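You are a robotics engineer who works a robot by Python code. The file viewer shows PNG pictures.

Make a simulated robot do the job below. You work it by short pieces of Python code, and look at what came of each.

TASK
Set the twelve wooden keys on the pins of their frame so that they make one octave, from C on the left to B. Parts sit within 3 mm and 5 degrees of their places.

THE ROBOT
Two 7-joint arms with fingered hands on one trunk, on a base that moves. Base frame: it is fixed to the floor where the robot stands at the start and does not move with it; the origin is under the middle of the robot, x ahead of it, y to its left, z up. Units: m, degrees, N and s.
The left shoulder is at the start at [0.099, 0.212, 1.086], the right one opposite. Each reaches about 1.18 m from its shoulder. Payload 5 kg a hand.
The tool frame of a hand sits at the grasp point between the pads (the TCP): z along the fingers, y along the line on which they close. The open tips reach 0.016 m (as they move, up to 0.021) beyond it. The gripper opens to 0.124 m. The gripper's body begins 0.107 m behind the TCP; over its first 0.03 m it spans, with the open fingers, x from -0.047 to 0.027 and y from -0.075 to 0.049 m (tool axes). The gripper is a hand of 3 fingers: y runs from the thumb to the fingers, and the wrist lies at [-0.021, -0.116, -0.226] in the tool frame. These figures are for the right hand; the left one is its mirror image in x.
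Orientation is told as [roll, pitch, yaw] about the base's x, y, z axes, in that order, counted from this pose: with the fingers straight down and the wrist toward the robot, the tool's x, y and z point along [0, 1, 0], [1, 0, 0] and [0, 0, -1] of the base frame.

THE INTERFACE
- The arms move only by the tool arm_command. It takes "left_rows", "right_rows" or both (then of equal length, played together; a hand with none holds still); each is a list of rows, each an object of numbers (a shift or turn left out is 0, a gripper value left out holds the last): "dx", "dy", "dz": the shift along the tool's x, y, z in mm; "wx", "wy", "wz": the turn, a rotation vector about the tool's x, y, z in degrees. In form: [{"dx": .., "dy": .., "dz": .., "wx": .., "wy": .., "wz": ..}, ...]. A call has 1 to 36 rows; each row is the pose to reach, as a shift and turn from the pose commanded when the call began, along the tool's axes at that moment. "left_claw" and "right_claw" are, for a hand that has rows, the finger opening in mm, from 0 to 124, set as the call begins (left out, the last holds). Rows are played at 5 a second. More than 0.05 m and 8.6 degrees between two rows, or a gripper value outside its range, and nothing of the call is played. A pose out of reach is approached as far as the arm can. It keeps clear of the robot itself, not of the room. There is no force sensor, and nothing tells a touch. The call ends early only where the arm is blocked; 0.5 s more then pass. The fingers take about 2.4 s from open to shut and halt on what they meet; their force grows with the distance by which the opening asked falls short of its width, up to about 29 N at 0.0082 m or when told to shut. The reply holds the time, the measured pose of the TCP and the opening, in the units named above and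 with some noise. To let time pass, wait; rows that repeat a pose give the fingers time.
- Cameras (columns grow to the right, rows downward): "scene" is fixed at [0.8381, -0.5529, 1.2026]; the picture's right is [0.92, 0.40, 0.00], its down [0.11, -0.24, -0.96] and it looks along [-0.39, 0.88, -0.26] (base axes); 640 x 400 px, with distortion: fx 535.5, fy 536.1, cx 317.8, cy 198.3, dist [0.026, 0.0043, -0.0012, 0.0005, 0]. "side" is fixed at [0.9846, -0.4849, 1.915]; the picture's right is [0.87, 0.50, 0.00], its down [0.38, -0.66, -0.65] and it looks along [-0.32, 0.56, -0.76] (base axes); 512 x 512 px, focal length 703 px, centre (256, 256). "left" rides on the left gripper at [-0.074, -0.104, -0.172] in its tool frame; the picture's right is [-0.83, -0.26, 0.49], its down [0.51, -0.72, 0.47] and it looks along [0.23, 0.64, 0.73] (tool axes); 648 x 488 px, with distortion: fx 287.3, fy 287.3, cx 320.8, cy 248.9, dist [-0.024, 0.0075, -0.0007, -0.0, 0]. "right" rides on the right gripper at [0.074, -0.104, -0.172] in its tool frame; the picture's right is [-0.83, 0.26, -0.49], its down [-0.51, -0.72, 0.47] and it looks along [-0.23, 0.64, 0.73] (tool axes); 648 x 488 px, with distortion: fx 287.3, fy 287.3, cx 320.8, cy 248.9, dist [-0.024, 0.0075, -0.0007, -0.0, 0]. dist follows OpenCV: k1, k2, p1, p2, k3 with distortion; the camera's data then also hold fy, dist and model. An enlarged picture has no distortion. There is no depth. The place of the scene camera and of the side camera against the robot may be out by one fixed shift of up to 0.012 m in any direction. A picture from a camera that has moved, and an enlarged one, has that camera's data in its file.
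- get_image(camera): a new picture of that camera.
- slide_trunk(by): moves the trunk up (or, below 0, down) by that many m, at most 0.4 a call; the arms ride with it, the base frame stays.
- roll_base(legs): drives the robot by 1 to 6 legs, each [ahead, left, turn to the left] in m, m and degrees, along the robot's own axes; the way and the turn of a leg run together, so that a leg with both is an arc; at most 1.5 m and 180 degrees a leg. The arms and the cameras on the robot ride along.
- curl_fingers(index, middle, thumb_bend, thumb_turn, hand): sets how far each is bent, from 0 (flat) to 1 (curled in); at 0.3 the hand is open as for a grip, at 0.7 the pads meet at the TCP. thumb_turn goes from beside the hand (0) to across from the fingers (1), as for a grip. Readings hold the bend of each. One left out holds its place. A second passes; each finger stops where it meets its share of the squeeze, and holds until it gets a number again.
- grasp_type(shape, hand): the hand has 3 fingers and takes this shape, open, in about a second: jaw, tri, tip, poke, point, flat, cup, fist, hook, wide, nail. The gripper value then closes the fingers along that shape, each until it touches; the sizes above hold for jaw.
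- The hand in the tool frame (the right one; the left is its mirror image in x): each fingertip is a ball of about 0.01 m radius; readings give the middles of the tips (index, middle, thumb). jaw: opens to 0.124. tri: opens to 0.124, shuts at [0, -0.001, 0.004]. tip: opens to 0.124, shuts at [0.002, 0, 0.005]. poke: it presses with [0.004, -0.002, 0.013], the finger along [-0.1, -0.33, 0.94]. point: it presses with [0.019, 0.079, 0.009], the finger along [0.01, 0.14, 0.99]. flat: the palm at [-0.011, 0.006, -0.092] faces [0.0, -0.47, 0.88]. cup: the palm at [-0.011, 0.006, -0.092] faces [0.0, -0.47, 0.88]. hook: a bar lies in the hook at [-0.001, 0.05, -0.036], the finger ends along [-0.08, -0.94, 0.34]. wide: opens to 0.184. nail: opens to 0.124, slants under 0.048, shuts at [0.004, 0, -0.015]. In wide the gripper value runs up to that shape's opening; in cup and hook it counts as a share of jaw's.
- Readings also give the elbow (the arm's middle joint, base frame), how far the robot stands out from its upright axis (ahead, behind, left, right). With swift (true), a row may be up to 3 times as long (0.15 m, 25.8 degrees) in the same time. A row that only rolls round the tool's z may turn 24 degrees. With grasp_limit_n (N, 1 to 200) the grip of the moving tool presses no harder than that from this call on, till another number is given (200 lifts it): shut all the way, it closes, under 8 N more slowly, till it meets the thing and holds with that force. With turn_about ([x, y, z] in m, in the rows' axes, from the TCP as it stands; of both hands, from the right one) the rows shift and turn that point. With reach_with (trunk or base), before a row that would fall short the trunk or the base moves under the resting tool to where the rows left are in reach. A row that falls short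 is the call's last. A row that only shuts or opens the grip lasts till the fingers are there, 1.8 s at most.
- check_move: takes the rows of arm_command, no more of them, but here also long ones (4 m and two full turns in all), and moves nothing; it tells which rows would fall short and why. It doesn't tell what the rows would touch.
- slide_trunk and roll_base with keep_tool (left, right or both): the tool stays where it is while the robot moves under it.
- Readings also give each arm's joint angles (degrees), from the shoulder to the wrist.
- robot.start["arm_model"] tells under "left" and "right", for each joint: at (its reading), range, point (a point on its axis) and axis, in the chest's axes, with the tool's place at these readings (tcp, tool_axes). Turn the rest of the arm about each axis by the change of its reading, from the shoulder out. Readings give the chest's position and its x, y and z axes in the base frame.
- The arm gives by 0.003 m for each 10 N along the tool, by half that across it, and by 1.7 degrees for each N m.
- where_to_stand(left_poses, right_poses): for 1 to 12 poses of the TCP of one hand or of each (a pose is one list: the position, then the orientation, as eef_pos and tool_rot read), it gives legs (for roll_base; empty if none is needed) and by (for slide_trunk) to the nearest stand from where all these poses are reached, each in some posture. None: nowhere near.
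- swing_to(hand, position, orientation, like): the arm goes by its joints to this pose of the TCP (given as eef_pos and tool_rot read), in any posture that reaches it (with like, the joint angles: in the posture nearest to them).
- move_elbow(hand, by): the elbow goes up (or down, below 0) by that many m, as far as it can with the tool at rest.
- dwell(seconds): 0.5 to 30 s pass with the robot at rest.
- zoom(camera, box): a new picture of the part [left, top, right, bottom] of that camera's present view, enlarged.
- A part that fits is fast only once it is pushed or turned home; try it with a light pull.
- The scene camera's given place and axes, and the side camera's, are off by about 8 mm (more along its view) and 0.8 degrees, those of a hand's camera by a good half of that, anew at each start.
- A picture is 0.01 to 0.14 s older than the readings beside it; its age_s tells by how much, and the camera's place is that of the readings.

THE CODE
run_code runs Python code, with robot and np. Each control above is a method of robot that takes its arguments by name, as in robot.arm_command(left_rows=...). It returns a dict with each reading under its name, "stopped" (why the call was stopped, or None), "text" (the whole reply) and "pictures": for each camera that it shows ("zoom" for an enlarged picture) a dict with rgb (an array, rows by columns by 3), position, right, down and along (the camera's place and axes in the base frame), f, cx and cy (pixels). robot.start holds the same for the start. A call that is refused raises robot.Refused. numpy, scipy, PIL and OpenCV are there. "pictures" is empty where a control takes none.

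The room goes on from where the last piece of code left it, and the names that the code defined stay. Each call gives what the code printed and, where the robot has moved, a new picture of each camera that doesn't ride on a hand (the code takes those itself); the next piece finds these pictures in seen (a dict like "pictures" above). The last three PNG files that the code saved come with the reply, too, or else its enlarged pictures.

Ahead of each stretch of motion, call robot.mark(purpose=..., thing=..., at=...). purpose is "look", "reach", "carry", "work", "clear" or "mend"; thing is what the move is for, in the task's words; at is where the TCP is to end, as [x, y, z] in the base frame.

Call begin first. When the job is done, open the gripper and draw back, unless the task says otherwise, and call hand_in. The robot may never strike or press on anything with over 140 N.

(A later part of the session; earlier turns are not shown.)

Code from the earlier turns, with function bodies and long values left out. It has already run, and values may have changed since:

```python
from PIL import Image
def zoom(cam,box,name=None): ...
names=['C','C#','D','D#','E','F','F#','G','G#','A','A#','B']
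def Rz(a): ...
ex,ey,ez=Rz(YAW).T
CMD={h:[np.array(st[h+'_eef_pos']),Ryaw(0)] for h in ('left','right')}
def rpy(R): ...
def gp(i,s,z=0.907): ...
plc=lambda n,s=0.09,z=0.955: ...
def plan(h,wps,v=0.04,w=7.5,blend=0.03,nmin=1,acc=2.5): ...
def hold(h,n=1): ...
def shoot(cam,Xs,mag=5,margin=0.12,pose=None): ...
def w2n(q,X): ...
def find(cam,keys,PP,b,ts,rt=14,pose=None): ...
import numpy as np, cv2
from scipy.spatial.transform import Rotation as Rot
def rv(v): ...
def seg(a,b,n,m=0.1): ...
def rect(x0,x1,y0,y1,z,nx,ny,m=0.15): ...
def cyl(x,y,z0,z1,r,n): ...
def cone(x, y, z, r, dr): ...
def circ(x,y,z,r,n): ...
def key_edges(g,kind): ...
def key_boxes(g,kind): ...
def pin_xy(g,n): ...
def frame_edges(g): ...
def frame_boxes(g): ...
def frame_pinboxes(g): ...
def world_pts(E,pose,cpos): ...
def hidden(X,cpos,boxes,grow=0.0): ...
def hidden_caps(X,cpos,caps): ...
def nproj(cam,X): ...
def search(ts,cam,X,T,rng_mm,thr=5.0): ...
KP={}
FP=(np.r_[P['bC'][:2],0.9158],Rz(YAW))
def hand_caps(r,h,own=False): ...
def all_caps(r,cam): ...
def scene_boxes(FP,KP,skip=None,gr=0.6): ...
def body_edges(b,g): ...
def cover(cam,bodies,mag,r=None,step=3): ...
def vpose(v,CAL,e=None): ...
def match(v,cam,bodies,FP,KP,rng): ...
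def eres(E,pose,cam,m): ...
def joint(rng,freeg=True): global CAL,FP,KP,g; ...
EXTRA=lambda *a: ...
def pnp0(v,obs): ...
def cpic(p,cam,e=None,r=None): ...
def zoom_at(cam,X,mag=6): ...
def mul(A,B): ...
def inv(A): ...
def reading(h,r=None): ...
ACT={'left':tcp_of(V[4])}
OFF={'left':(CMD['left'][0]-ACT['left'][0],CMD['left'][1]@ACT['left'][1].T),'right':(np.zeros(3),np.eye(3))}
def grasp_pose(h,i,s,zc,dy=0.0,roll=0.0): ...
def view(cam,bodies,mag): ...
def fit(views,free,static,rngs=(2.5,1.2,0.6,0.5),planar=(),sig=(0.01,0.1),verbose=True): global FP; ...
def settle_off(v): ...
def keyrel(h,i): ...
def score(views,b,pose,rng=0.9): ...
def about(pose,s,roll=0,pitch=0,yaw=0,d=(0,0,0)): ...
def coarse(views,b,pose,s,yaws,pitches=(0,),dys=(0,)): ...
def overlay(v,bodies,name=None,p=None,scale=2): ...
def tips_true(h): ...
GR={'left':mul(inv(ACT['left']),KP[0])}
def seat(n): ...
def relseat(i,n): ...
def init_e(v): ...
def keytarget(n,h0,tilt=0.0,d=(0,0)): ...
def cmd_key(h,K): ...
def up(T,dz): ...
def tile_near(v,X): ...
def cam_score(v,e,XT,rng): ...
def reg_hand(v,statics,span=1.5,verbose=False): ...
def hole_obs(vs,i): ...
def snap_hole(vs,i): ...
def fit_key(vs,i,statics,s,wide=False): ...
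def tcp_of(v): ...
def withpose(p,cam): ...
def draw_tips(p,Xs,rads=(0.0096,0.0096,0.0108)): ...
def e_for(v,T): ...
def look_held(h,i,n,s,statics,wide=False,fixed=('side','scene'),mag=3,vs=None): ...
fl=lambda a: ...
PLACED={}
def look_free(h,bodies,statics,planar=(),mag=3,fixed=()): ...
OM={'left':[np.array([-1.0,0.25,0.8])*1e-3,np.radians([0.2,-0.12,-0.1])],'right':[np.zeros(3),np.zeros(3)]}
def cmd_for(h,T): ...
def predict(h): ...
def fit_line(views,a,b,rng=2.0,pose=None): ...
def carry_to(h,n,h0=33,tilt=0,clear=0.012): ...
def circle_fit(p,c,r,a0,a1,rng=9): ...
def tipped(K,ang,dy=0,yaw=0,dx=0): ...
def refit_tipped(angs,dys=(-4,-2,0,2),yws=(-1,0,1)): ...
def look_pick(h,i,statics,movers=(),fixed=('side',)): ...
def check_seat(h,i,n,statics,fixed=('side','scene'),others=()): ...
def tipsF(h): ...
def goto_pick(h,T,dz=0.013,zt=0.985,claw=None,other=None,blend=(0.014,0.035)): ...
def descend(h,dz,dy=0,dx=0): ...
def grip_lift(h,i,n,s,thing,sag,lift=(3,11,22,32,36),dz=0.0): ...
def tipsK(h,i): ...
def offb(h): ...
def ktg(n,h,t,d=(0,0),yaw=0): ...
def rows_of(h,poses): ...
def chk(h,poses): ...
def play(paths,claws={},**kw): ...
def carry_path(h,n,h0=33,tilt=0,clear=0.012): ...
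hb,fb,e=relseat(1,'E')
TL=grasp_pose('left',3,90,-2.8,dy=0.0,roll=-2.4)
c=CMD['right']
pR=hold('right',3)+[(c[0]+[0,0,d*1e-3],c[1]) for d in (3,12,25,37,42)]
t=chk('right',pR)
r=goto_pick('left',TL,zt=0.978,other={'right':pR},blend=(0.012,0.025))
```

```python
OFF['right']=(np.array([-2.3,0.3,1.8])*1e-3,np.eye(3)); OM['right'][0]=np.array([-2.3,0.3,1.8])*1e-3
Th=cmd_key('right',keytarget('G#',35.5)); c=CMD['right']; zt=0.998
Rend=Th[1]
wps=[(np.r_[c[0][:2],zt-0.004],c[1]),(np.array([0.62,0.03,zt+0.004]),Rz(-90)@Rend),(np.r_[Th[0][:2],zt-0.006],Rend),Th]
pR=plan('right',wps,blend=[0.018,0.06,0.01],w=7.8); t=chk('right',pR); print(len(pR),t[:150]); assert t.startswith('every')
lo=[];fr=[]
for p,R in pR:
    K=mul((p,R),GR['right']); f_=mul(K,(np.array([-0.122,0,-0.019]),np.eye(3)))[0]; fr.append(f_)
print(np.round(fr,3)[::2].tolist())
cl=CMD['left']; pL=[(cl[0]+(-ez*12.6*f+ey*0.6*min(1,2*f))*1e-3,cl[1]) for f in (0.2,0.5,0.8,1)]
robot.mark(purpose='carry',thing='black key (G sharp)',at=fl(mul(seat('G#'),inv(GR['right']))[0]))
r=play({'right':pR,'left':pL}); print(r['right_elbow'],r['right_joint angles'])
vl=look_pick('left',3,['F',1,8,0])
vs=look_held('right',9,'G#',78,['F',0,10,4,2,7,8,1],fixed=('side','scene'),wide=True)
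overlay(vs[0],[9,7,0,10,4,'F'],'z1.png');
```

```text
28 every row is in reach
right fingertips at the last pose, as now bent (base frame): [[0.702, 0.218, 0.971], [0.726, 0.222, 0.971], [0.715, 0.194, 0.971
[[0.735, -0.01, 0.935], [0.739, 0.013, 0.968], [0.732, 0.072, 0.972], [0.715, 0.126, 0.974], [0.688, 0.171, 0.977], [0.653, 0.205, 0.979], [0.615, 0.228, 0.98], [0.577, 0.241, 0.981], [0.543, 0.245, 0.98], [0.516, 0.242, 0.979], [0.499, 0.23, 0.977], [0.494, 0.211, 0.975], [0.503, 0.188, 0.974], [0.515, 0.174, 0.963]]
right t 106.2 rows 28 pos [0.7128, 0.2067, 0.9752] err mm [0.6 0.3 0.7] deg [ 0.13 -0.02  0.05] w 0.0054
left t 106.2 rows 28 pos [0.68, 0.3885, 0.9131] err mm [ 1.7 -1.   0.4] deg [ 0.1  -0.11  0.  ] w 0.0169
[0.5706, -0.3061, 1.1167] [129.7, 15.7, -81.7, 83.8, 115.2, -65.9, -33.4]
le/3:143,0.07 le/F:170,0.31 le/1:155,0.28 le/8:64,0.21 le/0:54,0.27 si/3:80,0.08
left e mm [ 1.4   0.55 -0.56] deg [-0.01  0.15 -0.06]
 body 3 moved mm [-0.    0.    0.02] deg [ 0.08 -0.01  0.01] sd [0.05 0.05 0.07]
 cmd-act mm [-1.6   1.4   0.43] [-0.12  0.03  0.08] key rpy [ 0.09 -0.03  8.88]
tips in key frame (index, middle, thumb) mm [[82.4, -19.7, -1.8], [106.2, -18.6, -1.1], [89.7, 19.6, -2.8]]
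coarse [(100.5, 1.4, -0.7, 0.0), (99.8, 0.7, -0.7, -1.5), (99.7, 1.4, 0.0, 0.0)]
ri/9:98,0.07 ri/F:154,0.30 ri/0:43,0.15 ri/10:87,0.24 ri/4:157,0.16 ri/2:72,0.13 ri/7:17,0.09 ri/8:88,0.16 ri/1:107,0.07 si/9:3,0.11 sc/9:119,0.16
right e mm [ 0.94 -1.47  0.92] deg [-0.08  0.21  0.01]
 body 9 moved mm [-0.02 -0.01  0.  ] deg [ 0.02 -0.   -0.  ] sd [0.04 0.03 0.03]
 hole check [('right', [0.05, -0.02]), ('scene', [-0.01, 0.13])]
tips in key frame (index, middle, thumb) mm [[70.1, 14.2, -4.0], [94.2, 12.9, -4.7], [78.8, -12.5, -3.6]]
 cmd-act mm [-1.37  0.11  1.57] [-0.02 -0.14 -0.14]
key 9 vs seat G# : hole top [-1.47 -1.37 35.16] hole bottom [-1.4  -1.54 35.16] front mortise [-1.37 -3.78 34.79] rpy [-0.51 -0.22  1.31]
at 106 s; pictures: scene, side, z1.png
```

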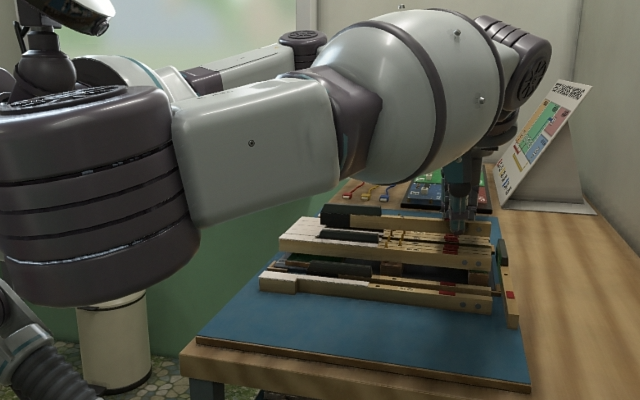

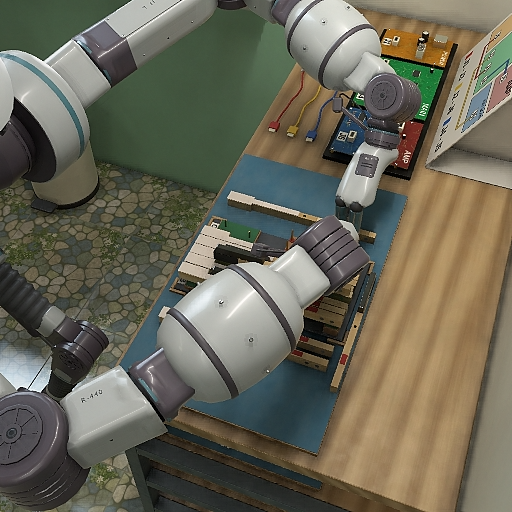

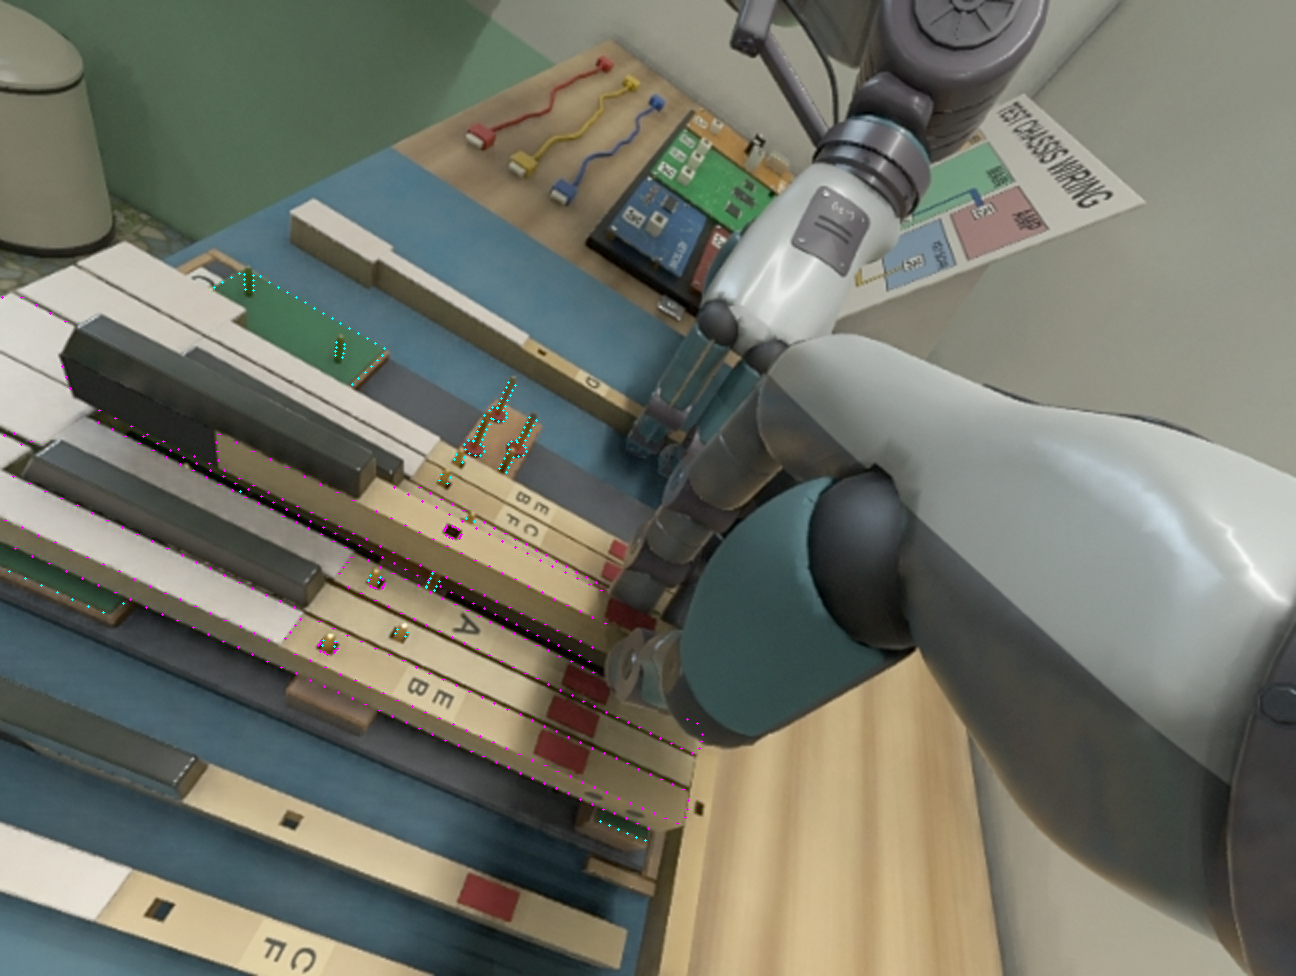

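```python
cl=CMD['left']
pR=[cmd_key('right',ktg('G#',h,0,(0,0.1),y)) for h,y in ((34.5,0.3),(32.5,0),(29.5,0),(26.5,0),(24.3,0),(23.2,0))]
r=play({'right':pR,'left':[(cl[0]-ez*0.001,cl[1])]},{'left':0},grasp_limit_n=20); print(r['left_fingertips'])
GR['left']=mul(inv((ACT['left'][0]-ez*0.001,ACT['left'][1])),about(KP[3],90,0,-1.4,0))
vs=look_held('right',9,'G#',78,['F',0,10,4,2,7,8,1],fixed=('side','scene'))
```

```text
right t 107.7 rows 6 pos [0.7142, 0.2065, 0.9614] err mm [ 0.7  0.2 -1. ] deg [-0.01  0.03  0.21] w 0.0054
left t 107.7 rows 6 pos [0.6781, 0.388, 0.9099] err mm [-0.2 -1.5 -1.8] deg [ 0.01 -0.22  0.01] w 0.0073
[[-0.0082, 0.013, 0.0053], [0.0159, 0.0139, 0.0051], [0.0, -0.0136, 0.0039]]
ri/9:98,0.10 ri/F:140,0.27 ri/0:5,0.35 ri/10:77,0.20 ri/4:151,0.19 ri/2:70,0.12 ri/7:27,0.12 ri/8:87,0.21 ri/1:103,0.07 si/9:3,0.06 sc/9:98,0.23
right e mm [ 1.33 -0.61  1.5 ] deg [-0.1   0.22  0.06]
 body 9 moved mm [ 0.03 -0.03  0.05] deg [ 0.03 -0.03 -0.02] sd [0.04 0.03 0.03]
 hole check [('right', [-0.05, -0.02]), ('scene', [0.02, 0.14])]
tips in key frame (index, middle, thumb) mm [[70.0, 14.3, -4.2], [94.1, 13.1, -4.9], [78.7, -12.4, -3.8]]
 cmd-act mm [-1.39 -0.6   1.55] [ 0.02  0.   -0.31]
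key 9 vs seat G# : hole top [-0.05  0.35 23.41] hole bottom [-0.02  0.32 23.41] front mortise [-0.02 -0.15 23.25] rpy [-0.11 -0.09  0.28]
at 108 s; pictures: scene, side, 1014_zoom.png, 1016_zoom.png, 1017_zoom.png
```

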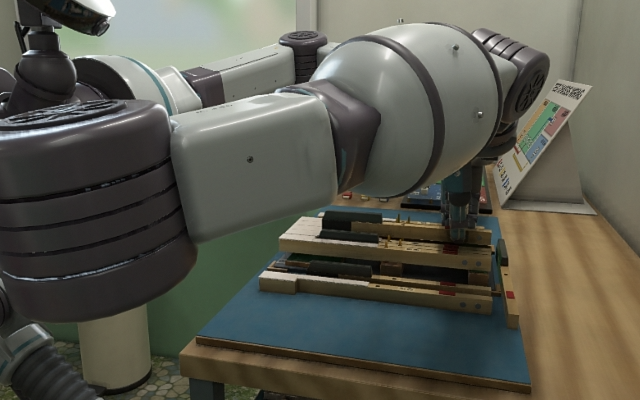

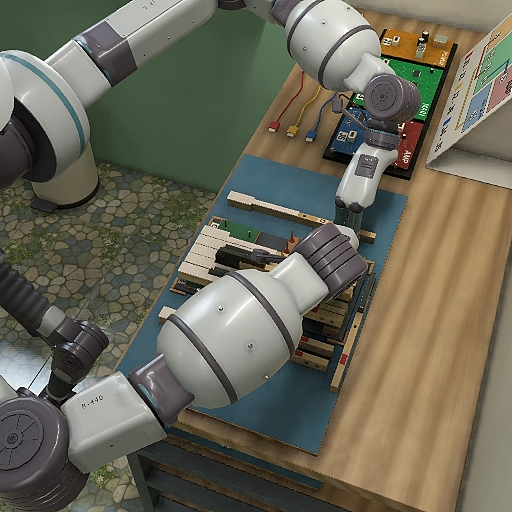

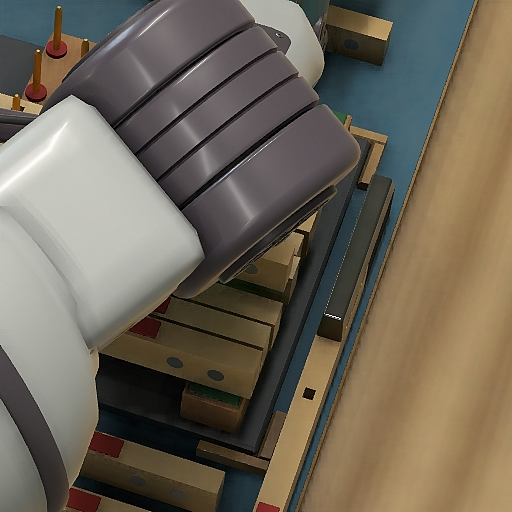

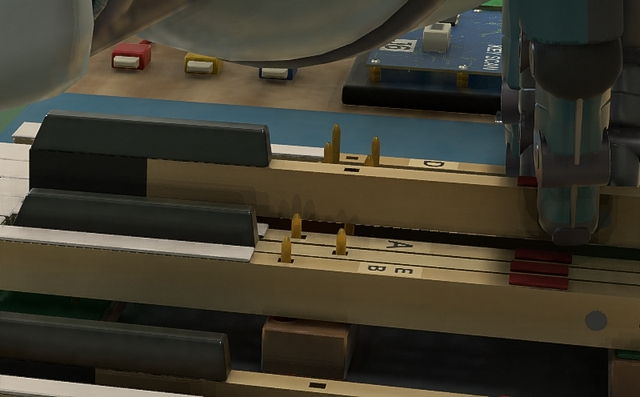

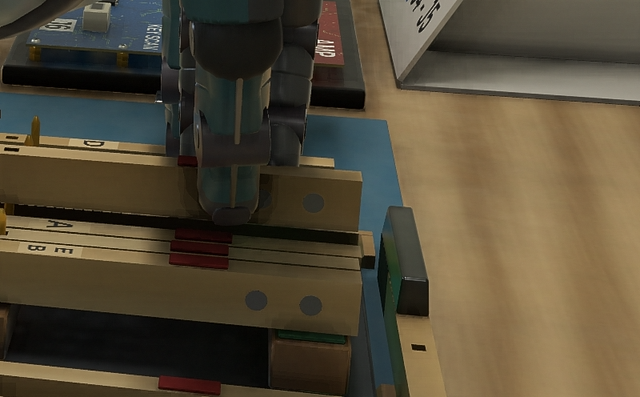

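```python
def freeze(h): OM[h]=[OFF[h][0].copy(),Rot.from_matrix(OFF[h][1]).as_rotvec()]
OMsave={h:[a.copy() for a in OM[h]] for h in OM}
freeze('right')
r=play({'right':[cmd_key('right',ktg('G#',h,t,(0,0.15),0.03)) for h,t in ((22.8,0.3),(21,1.2),(18.5,2.4),(16,3.6),(13.7,4.6),(12.2,5.3))]})
vs=look_held('right',9,'G#',78,['F',4,2,7,8,1,6,5],fixed=('side','scene')); tipsF('right')
Image.fromarray(np.hstack([zoom('side',[160,205,320,325])['rgb'][:488],zoom('right',[0,100,420,416])['rgb']])).save('z1.png')
```

```text
right t 109.4 rows 6 pos [0.7126, 0.2057, 0.9567] err mm [ 0.3  0.1 -1.5] deg [0.   0.25 0.12] w 0.0053
ri/9:51,0.27 ri/F:139,0.32 ri/4:146,0.16 ri/2:68,0.22 ri/7:46,0.10 ri/8:80,0.18 ri/1:98,0.10 ri/5:47,0.07 sc/9:68,0.15
right e mm [ 1.44 -0.76  0.64] deg [0.02 0.11 0.07]
 body 9 moved mm [ 0.02  0.05 -0.09] deg [-0.18 -0.07 -0.03] sd [0.04 0.04 0.05]
 hole check [('right', [-0.05, 0.01]), ('scene', [-0.03, -0.11])]
tips in key frame (index, middle, thumb) mm [[70.7, 12.7, -4.0], [94.1, 13.1, -4.6], [78.8, -12.3, -3.3]]
 cmd-act mm [-1.7  -0.67  1.29] [-0.03 -0.3  -0.22]
key 9 vs seat G# : hole top [-0.7   0.23 12.29] hole bottom [ 0.97  0.32 12.36] front mortise [1.35 0.37 3.72] rpy [ 0.29 -5.06 -0.03]
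tips vs frame [[88.1, -98.2, 33.6], [111.5, -97.8, 35.0], [96.1, -123.2, 34.7]]
at 109 s; pictures: scene, side, z1.png
```

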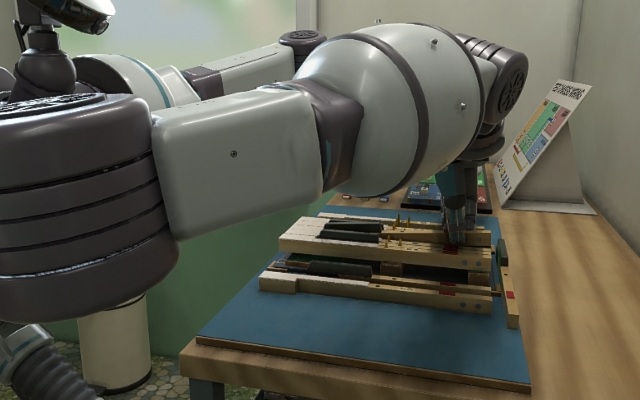

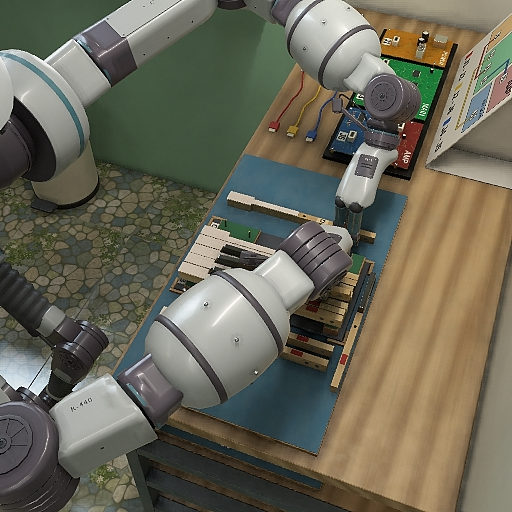

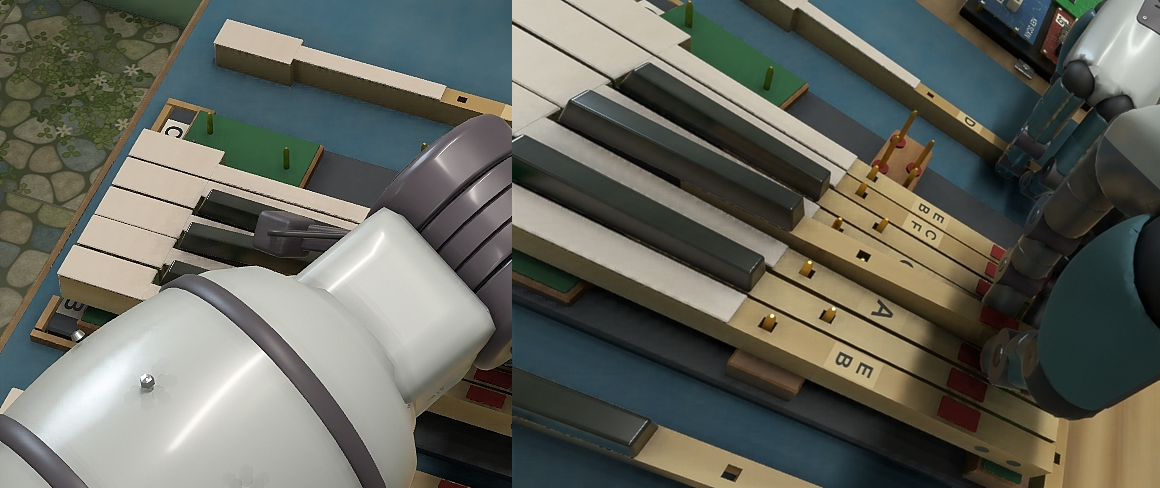

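```python
robot.mark(purpose='clear',thing='black key (G sharp)',at=fl(ACT['right'][0]+[0,0,0.025]))
r=play({'right':hold('right',1)},{'right':19})
vs=check_seat('right',9,'G#',['F',4,2,7,8,1,6,5],others=(0,10))
Image.fromarray(np.hstack([zoom('scene',[270,190,510,290])['rgb'],zoom('right',[0,100,420,416])['rgb'][40:437]])).save('z1.png')
```

```text
right t 110.5 rows 1 pos [0.7134, 0.2068, 0.9577] err mm [ 1.1  1.2 -0.5] deg [0.2  0.27 0.12] w 0.0201
[(35.6, 0.0, 0.0), (35.0, 0.0, 1.5), (31.8, 2.0, 3.0)]
ri/9:50,0.04 ri/0:55,0.14 ri/10:72,0.16 ri/F:147,0.34 ri/4:132,0.18 ri/2:60,0.18 ri/7:39,0.10 ri/8:76,0.17 ri/1:98,0.09 ri/5:21,0.06 si/0:17,0.11 si/10:18,0.15 sc/9:42,0.11 sc/0:33,0.10 sc/10:40,0.10
right e mm [ 1.44 -0.65  0.19] deg [-0.06  0.15  0.02]
 body 9 moved mm [0.88 0.29 0.67] deg [0.89 0.25 0.51] sd [0.04 0.06 0.08]
 body 0 moved mm [-0.05  0.3  -0.17] deg [ 0.09 -0.    0.23] sd [0.04 0.05 0.07]
 body 10 moved mm [-0.01 -0.09 -0.08] deg [-0.05 -0.03  0.2 ] sd [0.03 0.04 0.06]
key 9 vs seat G# : hole top [0.91 0.15 0.67] hole bottom [0.88 0.46 0.67] front mortise [ 0.88 -0.42  0.86] rpy [0.92 0.11 0.51]
key 0 vs seat G : hole top [ 0.99 -0.03  0.08] hole bottom [0.97 0.   0.08] front mortise [ 0.97 -0.56  0.25] rpy [0.08 0.08 0.24]
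key 10 vs seat A : hole top [0.87 0.46 0.16] hole bottom [0.87 0.46 0.16] front mortise [0.87 0.13 0.15] rpy [ 0.02 -0.    0.15]
at 111 s; pictures: scene, side, z1.png
```

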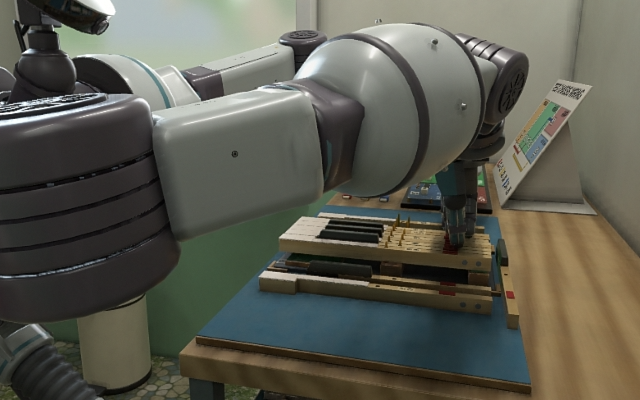

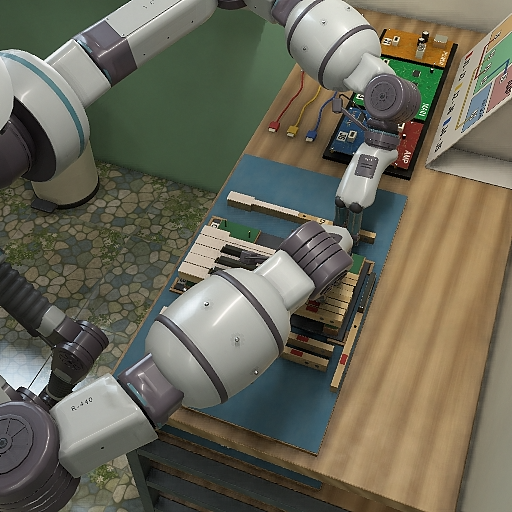

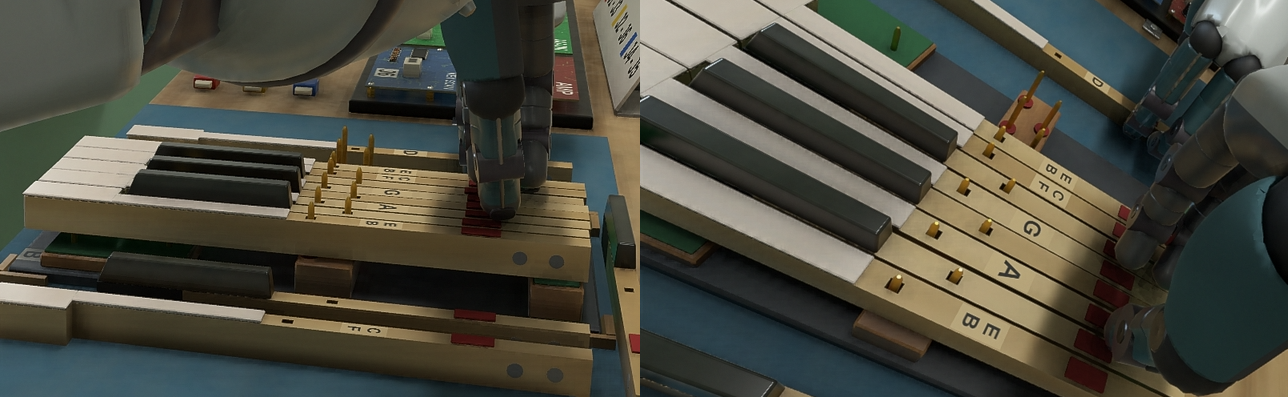

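```python
for h in OM: OM[h]=[a.copy() for a in OMsave[h]]
cr=CMD['right']; Tw=(np.array([0.75,-0.03,0.99]),cmd_for('right',grasp_pose('right',6,80,0,roll=-2.4))[1])
pR=plan('right',[(np.r_[cr[0][:2],0.99],cr[1]),Tw],blend=[0.018])
cl=CMD['left']; pL=hold('left',len(pR)-5)+[(cl[0]+[0,0,d*1e-3],cl[1]) for d in (3,12,25,37,42)]
robot.mark(purpose='carry',thing='D key',at=fl(mul(seat('D'),inv(GR['left']))[0]))
r=play({'right':pR,'left':pL}); print(r['left_fingertips'],r['right_elbow'])
vs=look_held('left',3,'D',90,['F',1,8,0,10],wide=True,fixed=('side','scene'))
```

```text
right t 113.1 rows 10 pos [0.7508, -0.0263, 0.9885] err mm [ 0.8  3.7 -1.5] deg [ 0.26 -0.12 -0.17] w 0.0192
left t 113.1 rows 10 pos [0.6794, 0.39, 0.9522] err mm [ 1.1  0.5 -1.5] deg [ 0.01 -0.22  0.01] w 0.0073
[[-0.0082, 0.013, 0.0053], [0.0166, 0.0129, 0.004], [0.0, -0.0136, 0.0039]] [0.5029, -0.4725, 1.1072]
coarse [(167.7, -0.0, 0.7, -1.5), (162.5, 0.7, 0.7, 0.0), (145.4, 0.7, 0.7, 1.5)]
le/3:142,0.13 le/F:184,0.29 le/1:160,0.24 le/8:66,0.22 le/0:45,0.19 le/10:47,0.12 si/3:162,0.13 sc/3:64,0.20
left e mm [1.11 1.02 0.02] deg [0.15 0.14 0.02]
 body 3 moved mm [-0.02 -0.01  0.01] deg [0.03 0.01 0.01] sd [0.04 0.04 0.03]
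 hole check [('left', [-0.02, 0.04]), ('side', [0.03, 0.06]), ('scene', [0.07, 0.03])]
tips in key frame (index, middle, thumb) mm [[81.4, -11.9, -4.2], [106.2, -11.8, -3.2], [89.6, 14.7, -4.3]]
 cmd-act mm [-1.67 -0.45  1.32] [-0.12  0.08  0.03]
key 3 vs seat D : hole top [  0.73 104.16  12.9 ] hole bottom [  1.14 104.37  12.91] front mortise [  1.17 104.4   10.05] rpy [ 0.64 -1.23 -0.01]
at 113 s; pictures: scene, side, 1062_zoom.png, 1064_zoom.png, 1065_zoom.png
```

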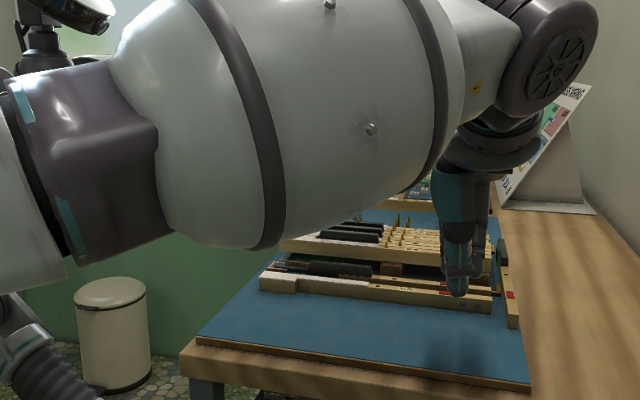

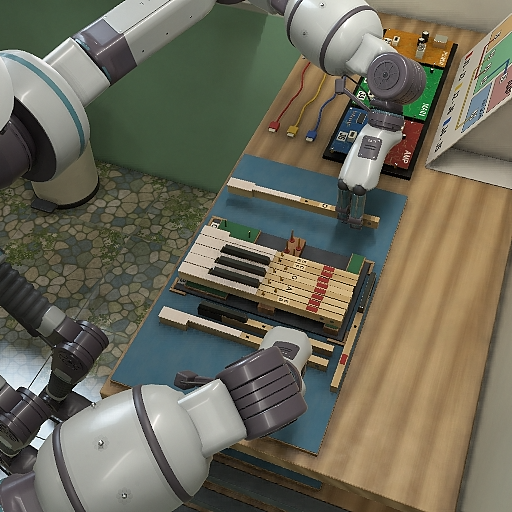

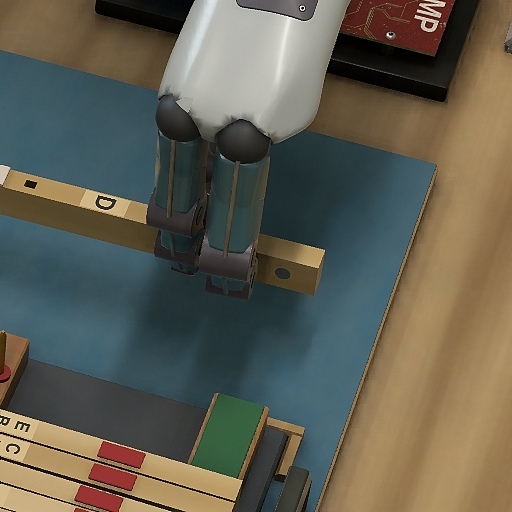

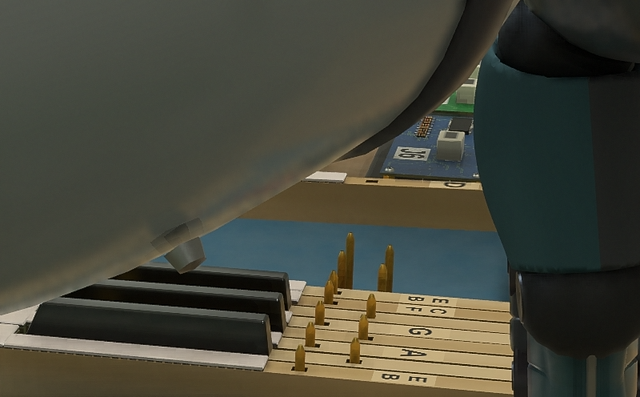

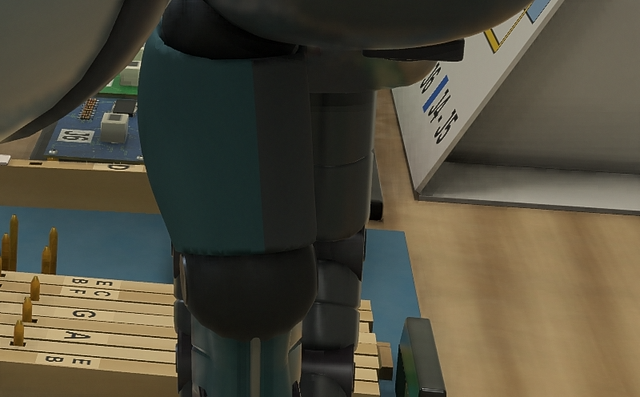

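```python
def survey(extra=()):
    ids=sorted(PLACED,key=lambda i:names.index(PLACED[i]))
    vs=[view('side',ids+['F'],5),view('scene',ids+['F'],5)]+list(extra)
    fit(vs,ids+['F'],[],rngs=(1.0,0.7,0.5),planar=('F',),sig=(0.002,0.01),verbose=False)
    for i in ids: relseat(i,PLACED[i])
    print('frame',FP[0],Rot.from_matrix(FP[1]).as_euler('xyz',degrees=True).round(2)); return vs
survey([vs[0]])
OM['left']=[np.array([-1.7,0.0,1.1])*1e-3,np.radians([0.0,-0.15,-0.05])]
r=carry_to('left','D',34,0,0.010)
vs=look_held('left',3,'D',90,['F',1,8,0,10],fixed=('side','scene'))
```

```text
key 1 vs seat E : hole top [ 0.64 -0.06  0.14] hole bottom [ 0.65 -0.05  0.14] front mortise [0.66 0.12 0.06] rpy [ 0.01 -0.03 -0.07]
key 8 vs seat F : hole top [ 0.86 -0.17  0.19] hole bottom [ 0.87 -0.21  0.19] front mortise [ 0.87 -0.2   0.17] rpy [-0.14 -0.01 -0.01]
key 7 vs seat F# : hole top [-1.06 -0.13  0.14] hole bottom [-1.07  0.03  0.14] front mortise [-1.07  0.68  0.23] rpy [ 0.49  0.05 -0.38]
key 0 vs seat G : hole top [ 0.93 -0.01  0.07] hole bottom [0.94 0.02 0.07] front mortise [ 0.95 -0.38 -0.  ] rpy [ 0.07 -0.03  0.17]
key 9 vs seat G# : hole top [0.87 0.5  0.22] hole bottom [0.89 0.8  0.22] front mortise [0.9  0.07 0.11] rpy [ 0.91 -0.06  0.43]
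key 10 vs seat A : hole top [0.84 0.56 0.15] hole bottom [0.84 0.5  0.15] front mortise [0.84 0.24 0.11] rpy [-0.19 -0.02  0.11]
key 2 vs seat A# : hole top [-0.25  0.07  0.13] hole bottom [-0.25  0.08  0.13] front mortise [-0.25 -0.38  0.12] rpy [ 0.01 -0.01  0.27]
key 4 vs seat B : hole top [-0.09 -0.01  0.15] hole bottom [-0.08 -0.02  0.15] front mortise [-0.09 -0.39  0.11] rpy [-0.03 -0.02  0.16]
frame [0.6027 0.2999 0.9183] [0.   0.   8.89]
left t 114.8 rows 6 pos [0.6945, 0.2874, 0.9719] err mm [ 0.7  0.8 -0.8] deg [-0.04  0.16 -0.02] w 0.0068
le/3:139,0.14 le/F:172,0.32 le/1:26,0.27 le/8:91,0.17 le/0:76,0.22 le/10:79,0.13 si/3:161,0.11 sc/3:68,0.16
left e mm [ 1.65 -0.12 -0.91] deg [ 0.1   0.18 -0.05]
 body 3 moved mm [ 0.1   0.04 -0.01] deg [0.02 0.01 0.01] sd [0.03 0.03 0.02]
 hole check [('left', [0.05, 0.02]), ('side', [-0.11, 0.1]), ('scene', [-0.1, 0.04])]
tips in key frame (index, middle, thumb) mm [[80.6, -13.1, -4.3], [104.6, -12.6, -4.1], [89.8, 14.6, -4.5]]
 cmd-act mm [-2.09 -0.04  2.32] [-0.05 -0.37  0.08]
key 3 vs seat D : hole top [ 0.24 -1.75 33.81] hole bottom [ 0.16 -1.79 33.81] front mortise [ 0.2  -4.89 34.38] rpy [-0.1   0.25  1.33]
at 115 s; pictures: scene, side, 1084_zoom.png, 1086_zoom.png, 1087_zoom.png
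```

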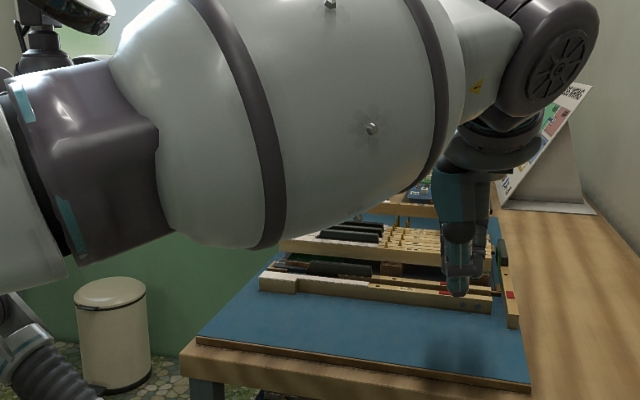

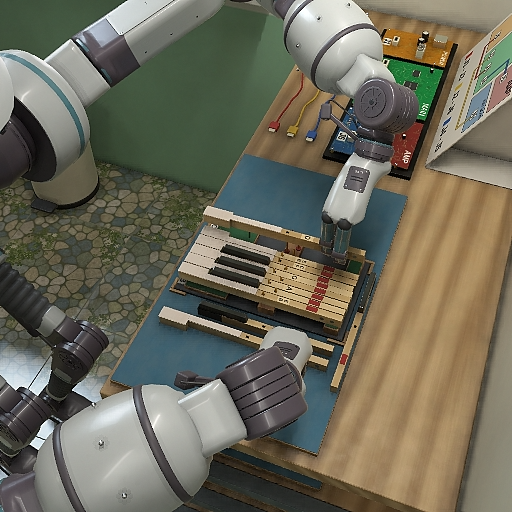

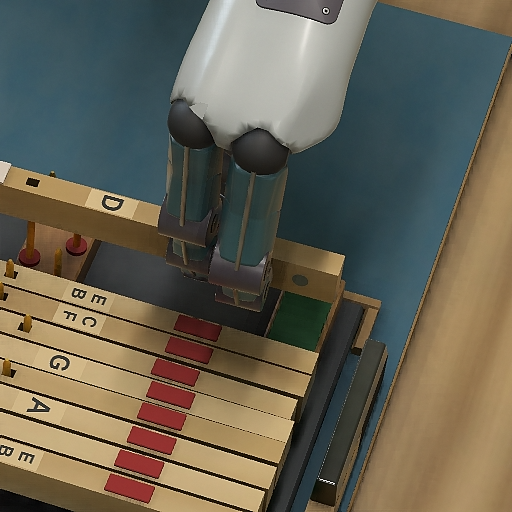

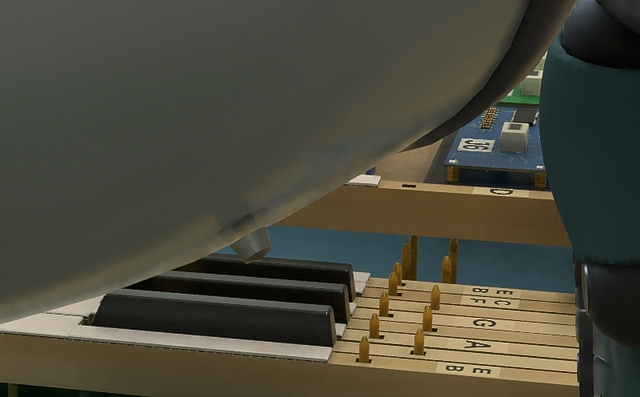

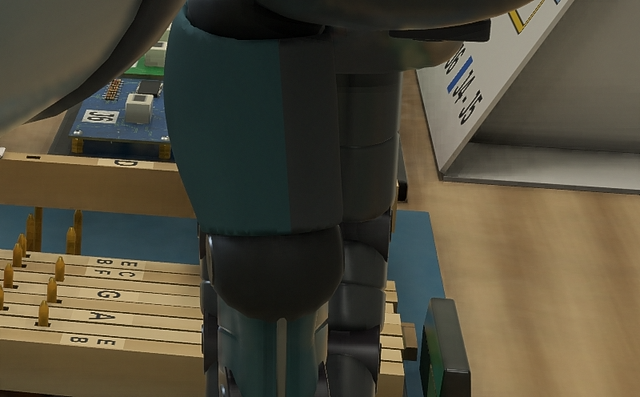

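```python
OM['left'][0]=np.array([-1.7,0.0,1.4])*1e-3
r=play({'left':[cmd_key('left',ktg('D',h,0,(0,0.1),y)) for h,y in ((33.3,0.4),(32,-0.1),(29.5,-0.1),(26.8,-0.1),(24.8,-0.1),(24,-0.1))]}); print(r['left_fingertips'])
vs=look_held('left',3,'D',90,['F',1,8,0,10],fixed=('side','scene'))
```

```text
left t 116.0 rows 6 pos [0.6943, 0.2858, 0.9634] err mm [ 0.5 -0.4  0.5] deg [-0.06 -0.1   0.2 ] w 0.0068
[[-0.0088, 0.0139, 0.005], [0.0152, 0.0128, 0.0043], [-0.0003, -0.014, 0.0036]]
le/3:135,0.20 le/F:156,0.31 le/1:55,0.31 le/8:111,0.22 le/0:74,0.24 le/10:78,0.13 si/3:161,0.15 sc/3:74,0.19
left e mm [1.68 0.46 1.09] deg [0.01 0.13 0.02]
 body 3 moved mm [0.1  0.02 0.  ] deg [-0.02 -0.01 -0.  ] sd [0.04 0.02 0.02]
 hole check [('left', [0.1, 0.01]), ('side', [-0.1, 0.08]), ('scene', [-0.19, -0.29])]
tips in key frame (index, middle, thumb) mm [[80.7, -13.1, -4.3], [104.8, -12.5, -3.8], [89.7, 14.6, -4.3]]
 cmd-act mm [-1.94  1.35  0.09] [ 0.05 -0.06 -0.11]
key 3 vs seat D : hole top [-0.21 -0.79 26.42] hole bottom [-0.36 -0.81 26.42] front mortise [-0.36  0.22 27.47] rpy [-0.08  0.45 -0.44]
at 116 s; pictures: scene, side, 1099_zoom.png, 1101_zoom.png, 1102_zoom.png
```

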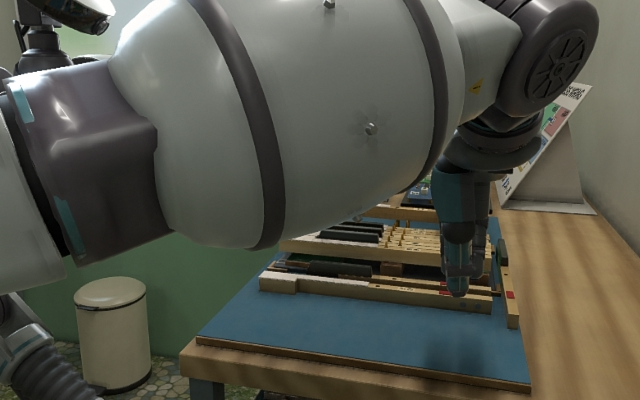

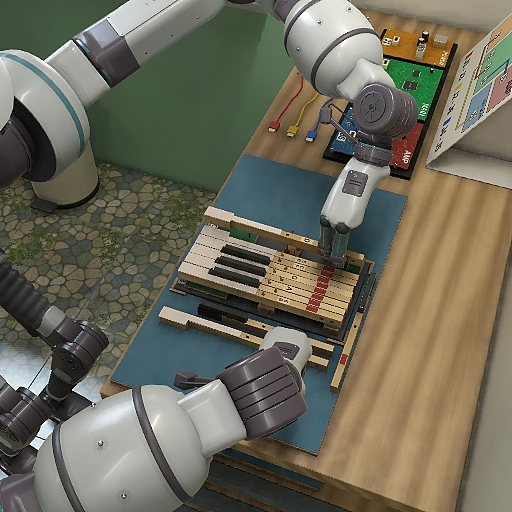

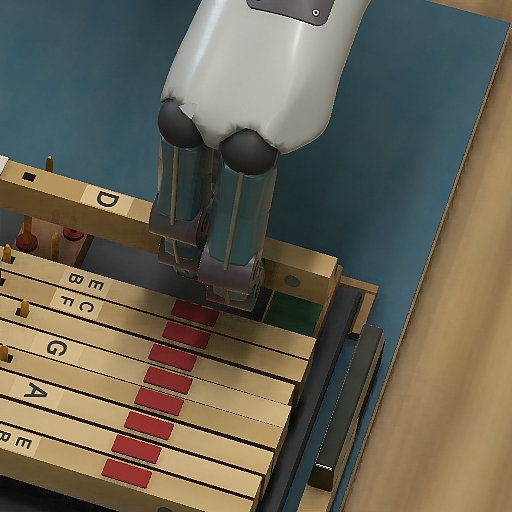

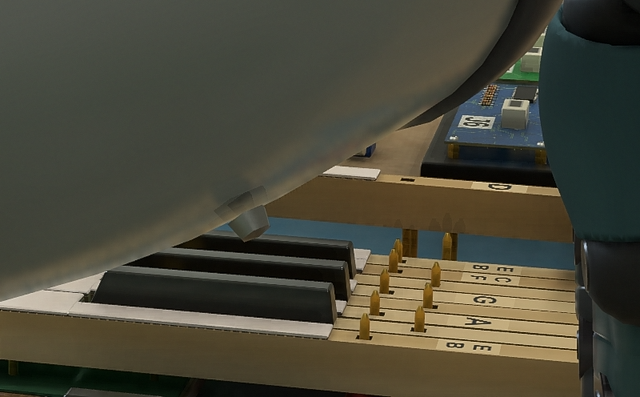

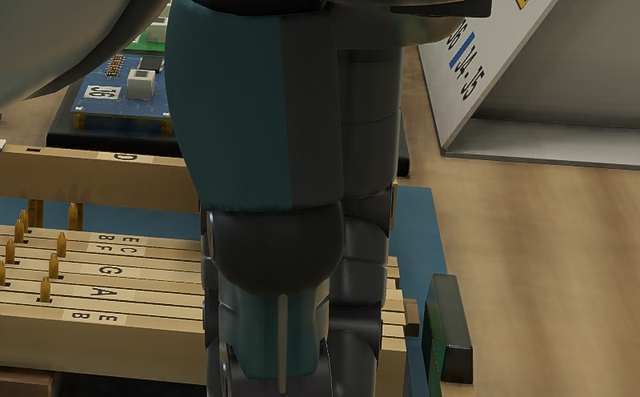

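```python
OM['left'][0]=np.array([-1.8,0.7,0.9])*1e-3
r=play({'left':[cmd_key('left',ktg('D',h,t,(0,0.1),y)) for h,t,y in ((25,0,-0.2),(22.8,0.3,-0.15),(20,1.2,-0.12),(17.5,2.1,-0.1),(16,2.6,-0.1))]})
vs=look_held('left',3,'D',90,['F',1,8,0,10],fixed=('side','scene')); tipsF('left');
```

```text
left t 117.2 rows 5 pos [0.6942, 0.2861, 0.9583] err mm [ 1.1 -1.1  0.7] deg [0.18 0.23 0.26] w 0.0064
le/3:141,0.10 le/F:125,0.31 le/1:100,0.12 le/8:110,0.37 le/0:72,0.17 le/10:78,0.14 si/3:149,0.10 sc/3:76,0.21
left e mm [ 2.13 -0.22 -0.74] deg [-0.07  0.17 -0.06]
 body 3 moved mm [-0.02 -0.01  0.  ] deg [ 0.1   0.01 -0.01] sd [0.03 0.02 0.02]
 hole check [('left', [0.03, 0.02]), ('side', [-0.05, 0.09]), ('scene', [0.02, -0.27])]
tips in key frame (index, middle, thumb) mm [[80.5, -13.1, -4.0], [104.6, -12.4, -3.8], [89.6, 14.7, -4.1]]
 cmd-act mm [-1.85  1.31  0.42] [-0.02 -0.44 -0.15]
key 3 vs seat D : hole top [-0.5  -0.43 15.47] hole bottom [ 0.43 -0.43 15.49] front mortise [ 0.59 -0.43  8.95] rpy [ 0.02 -2.82  0.  ]
tips vs frame [[80.2, -42.1, 34.3], [104.1, -41.4, 35.8], [89.2, -14.3, 34.7]]
at 117 s; pictures: scene, side, 1113_zoom.png, 1115_zoom.png, 1116_zoom.png
```

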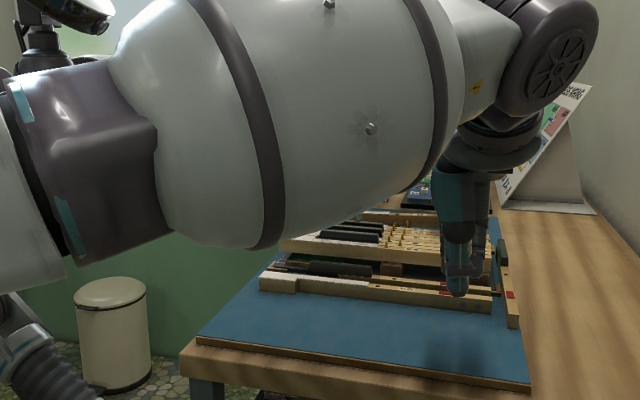

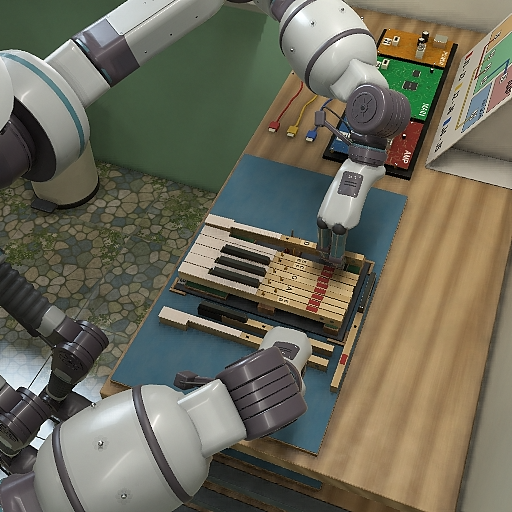

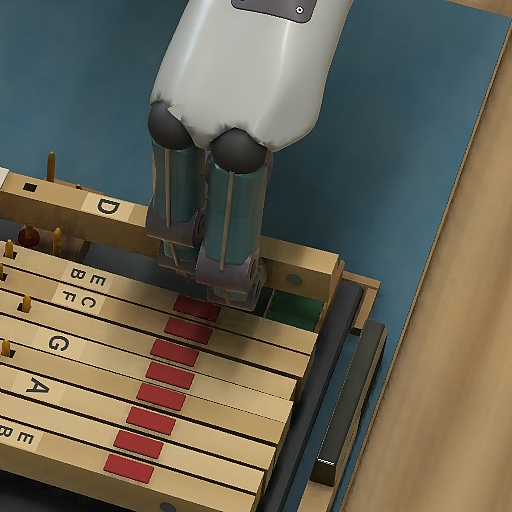

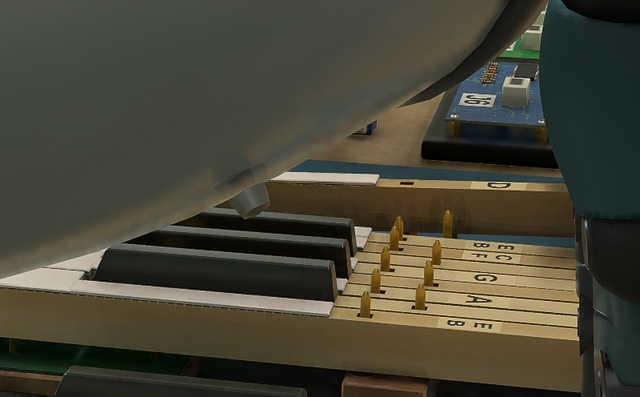

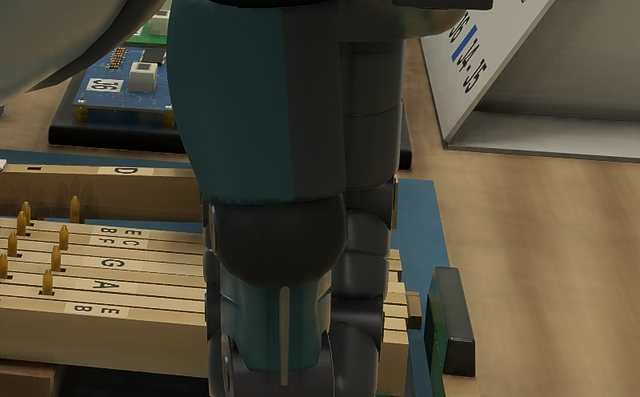

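```python
freeze('left')
r=play({'left':[cmd_key('left',ktg('D',h,t,(0,-0.05),0)) for h,t in ((14.5,3.1),(12.8,3.7),(11.3,4.2),(10.6,4.5))]})
vs=look_held('left',3,'D',90,['F',1,8,0,10],fixed=('side','scene')); tipsF('left')
hb,fb,e=relseat(3,'D')
if fb[2]<3.5 and abs(fb[1])<1.3:
    robot.mark(purpose='clear',thing='D key',at=fl(ACT['left'][0]+[0,0,0.025]))
    r=play({'left':hold('left',1)},{'left':19})
    vs=check_seat('left',3,'D',['F',8,0,10],others=(1,))
Image.fromarray(zoom('side',[170,205,330,325])['rgb']).save('z1.png')
```

```text
left t 118.3 rows 4 pos [0.6935, 0.2878, 0.9531] err mm [ 0.8  0.3 -2.2] deg [0.06 0.3  0.04] w 0.0064
le/3:143,0.08 le/F:117,0.32 le/1:112,0.15 le/8:110,0.35 le/0:70,0.18 le/10:66,0.13 si/3:136,0.10 sc/3:63,0.10
left e mm [ 1.18  0.07 -0.3 ] deg [ 0.02  0.12 -0.13]
 body 3 moved mm [0.2  0.03 0.01] deg [-0.01 -0.01 -0.  ] sd [0.03 0.02 0.02]
 hole check [('left', [-0.16, 0.12]), ('side', [-0.21, 0.07]), ('scene', [-1.23, -0.13])]
tips in key frame (index, middle, thumb) mm [[80.4, -13.1, -4.1], [104.4, -12.4, -3.9], [89.5, 14.7, -4.2]]
 cmd-act mm [-1.42  1.05  1.95] [-0.13 -0.39  0.08]
key 3 vs seat D : hole top [-1.04  0.48  8.69] hole bottom [0.52 0.45 8.75] front mortise [ 0.98  0.71 -2.24] rpy [-0.08 -4.74 -0.11]
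tips vs frame [[79.4, -41.3, 30.2], [103.3, -40.7, 32.4], [88.5, -13.6, 30.8]]
key 3 vs seat D : hole top [-1.04  0.48  8.69] hole bottom [0.52 0.45 8.75] front mortise [ 0.98  0.71 -2.24] rpy [-0.08 -4.74 -0.11]
left t 119.4 rows 1 pos [0.6937, 0.2878, 0.9535] err mm [ 1.   0.3 -1.8] deg [0.06 0.3  0.04] w 0.0179
[(165.5, 0.0, 0.0), (138.2, 0.0, -1.5), (137.0, 2.0, 0.0)]
le/3:149,0.11 le/1:136,0.11 le/F:120,0.36 le/8:104,0.22 le/0:70,0.23 le/10:72,0.23 si/3:116,0.15 si/1:130,0.09 sc/3:61,0.22 sc/1:23,0.08
left e mm [ 1.01  0.28 -0.04] deg [ 0.11  0.12 -0.1 ]
 body 3 moved mm [0.16 0.04 0.31] deg [0.34 0.03 0.16] sd [0.03 0.02 0.02]
 body 1 moved mm [-0.02 -0.03  0.1 ] deg [0.11 0.02 0.02] sd [0.03 0.02 0.02]
key 3 vs seat D : hole top [0.16 0.01 0.31] hole bottom [0.17 0.12 0.31] front mortise [ 0.17 -0.25  0.25] rpy [ 0.34 -0.02  0.16]
key 1 vs seat E : hole top [ 0.62 -0.08  0.24] hole bottom [ 0.63 -0.04  0.24] front mortise [0.63 0.08 0.18] rpy [ 0.12 -0.03 -0.05]
at 119 s; pictures: scene, side, z1.png
```

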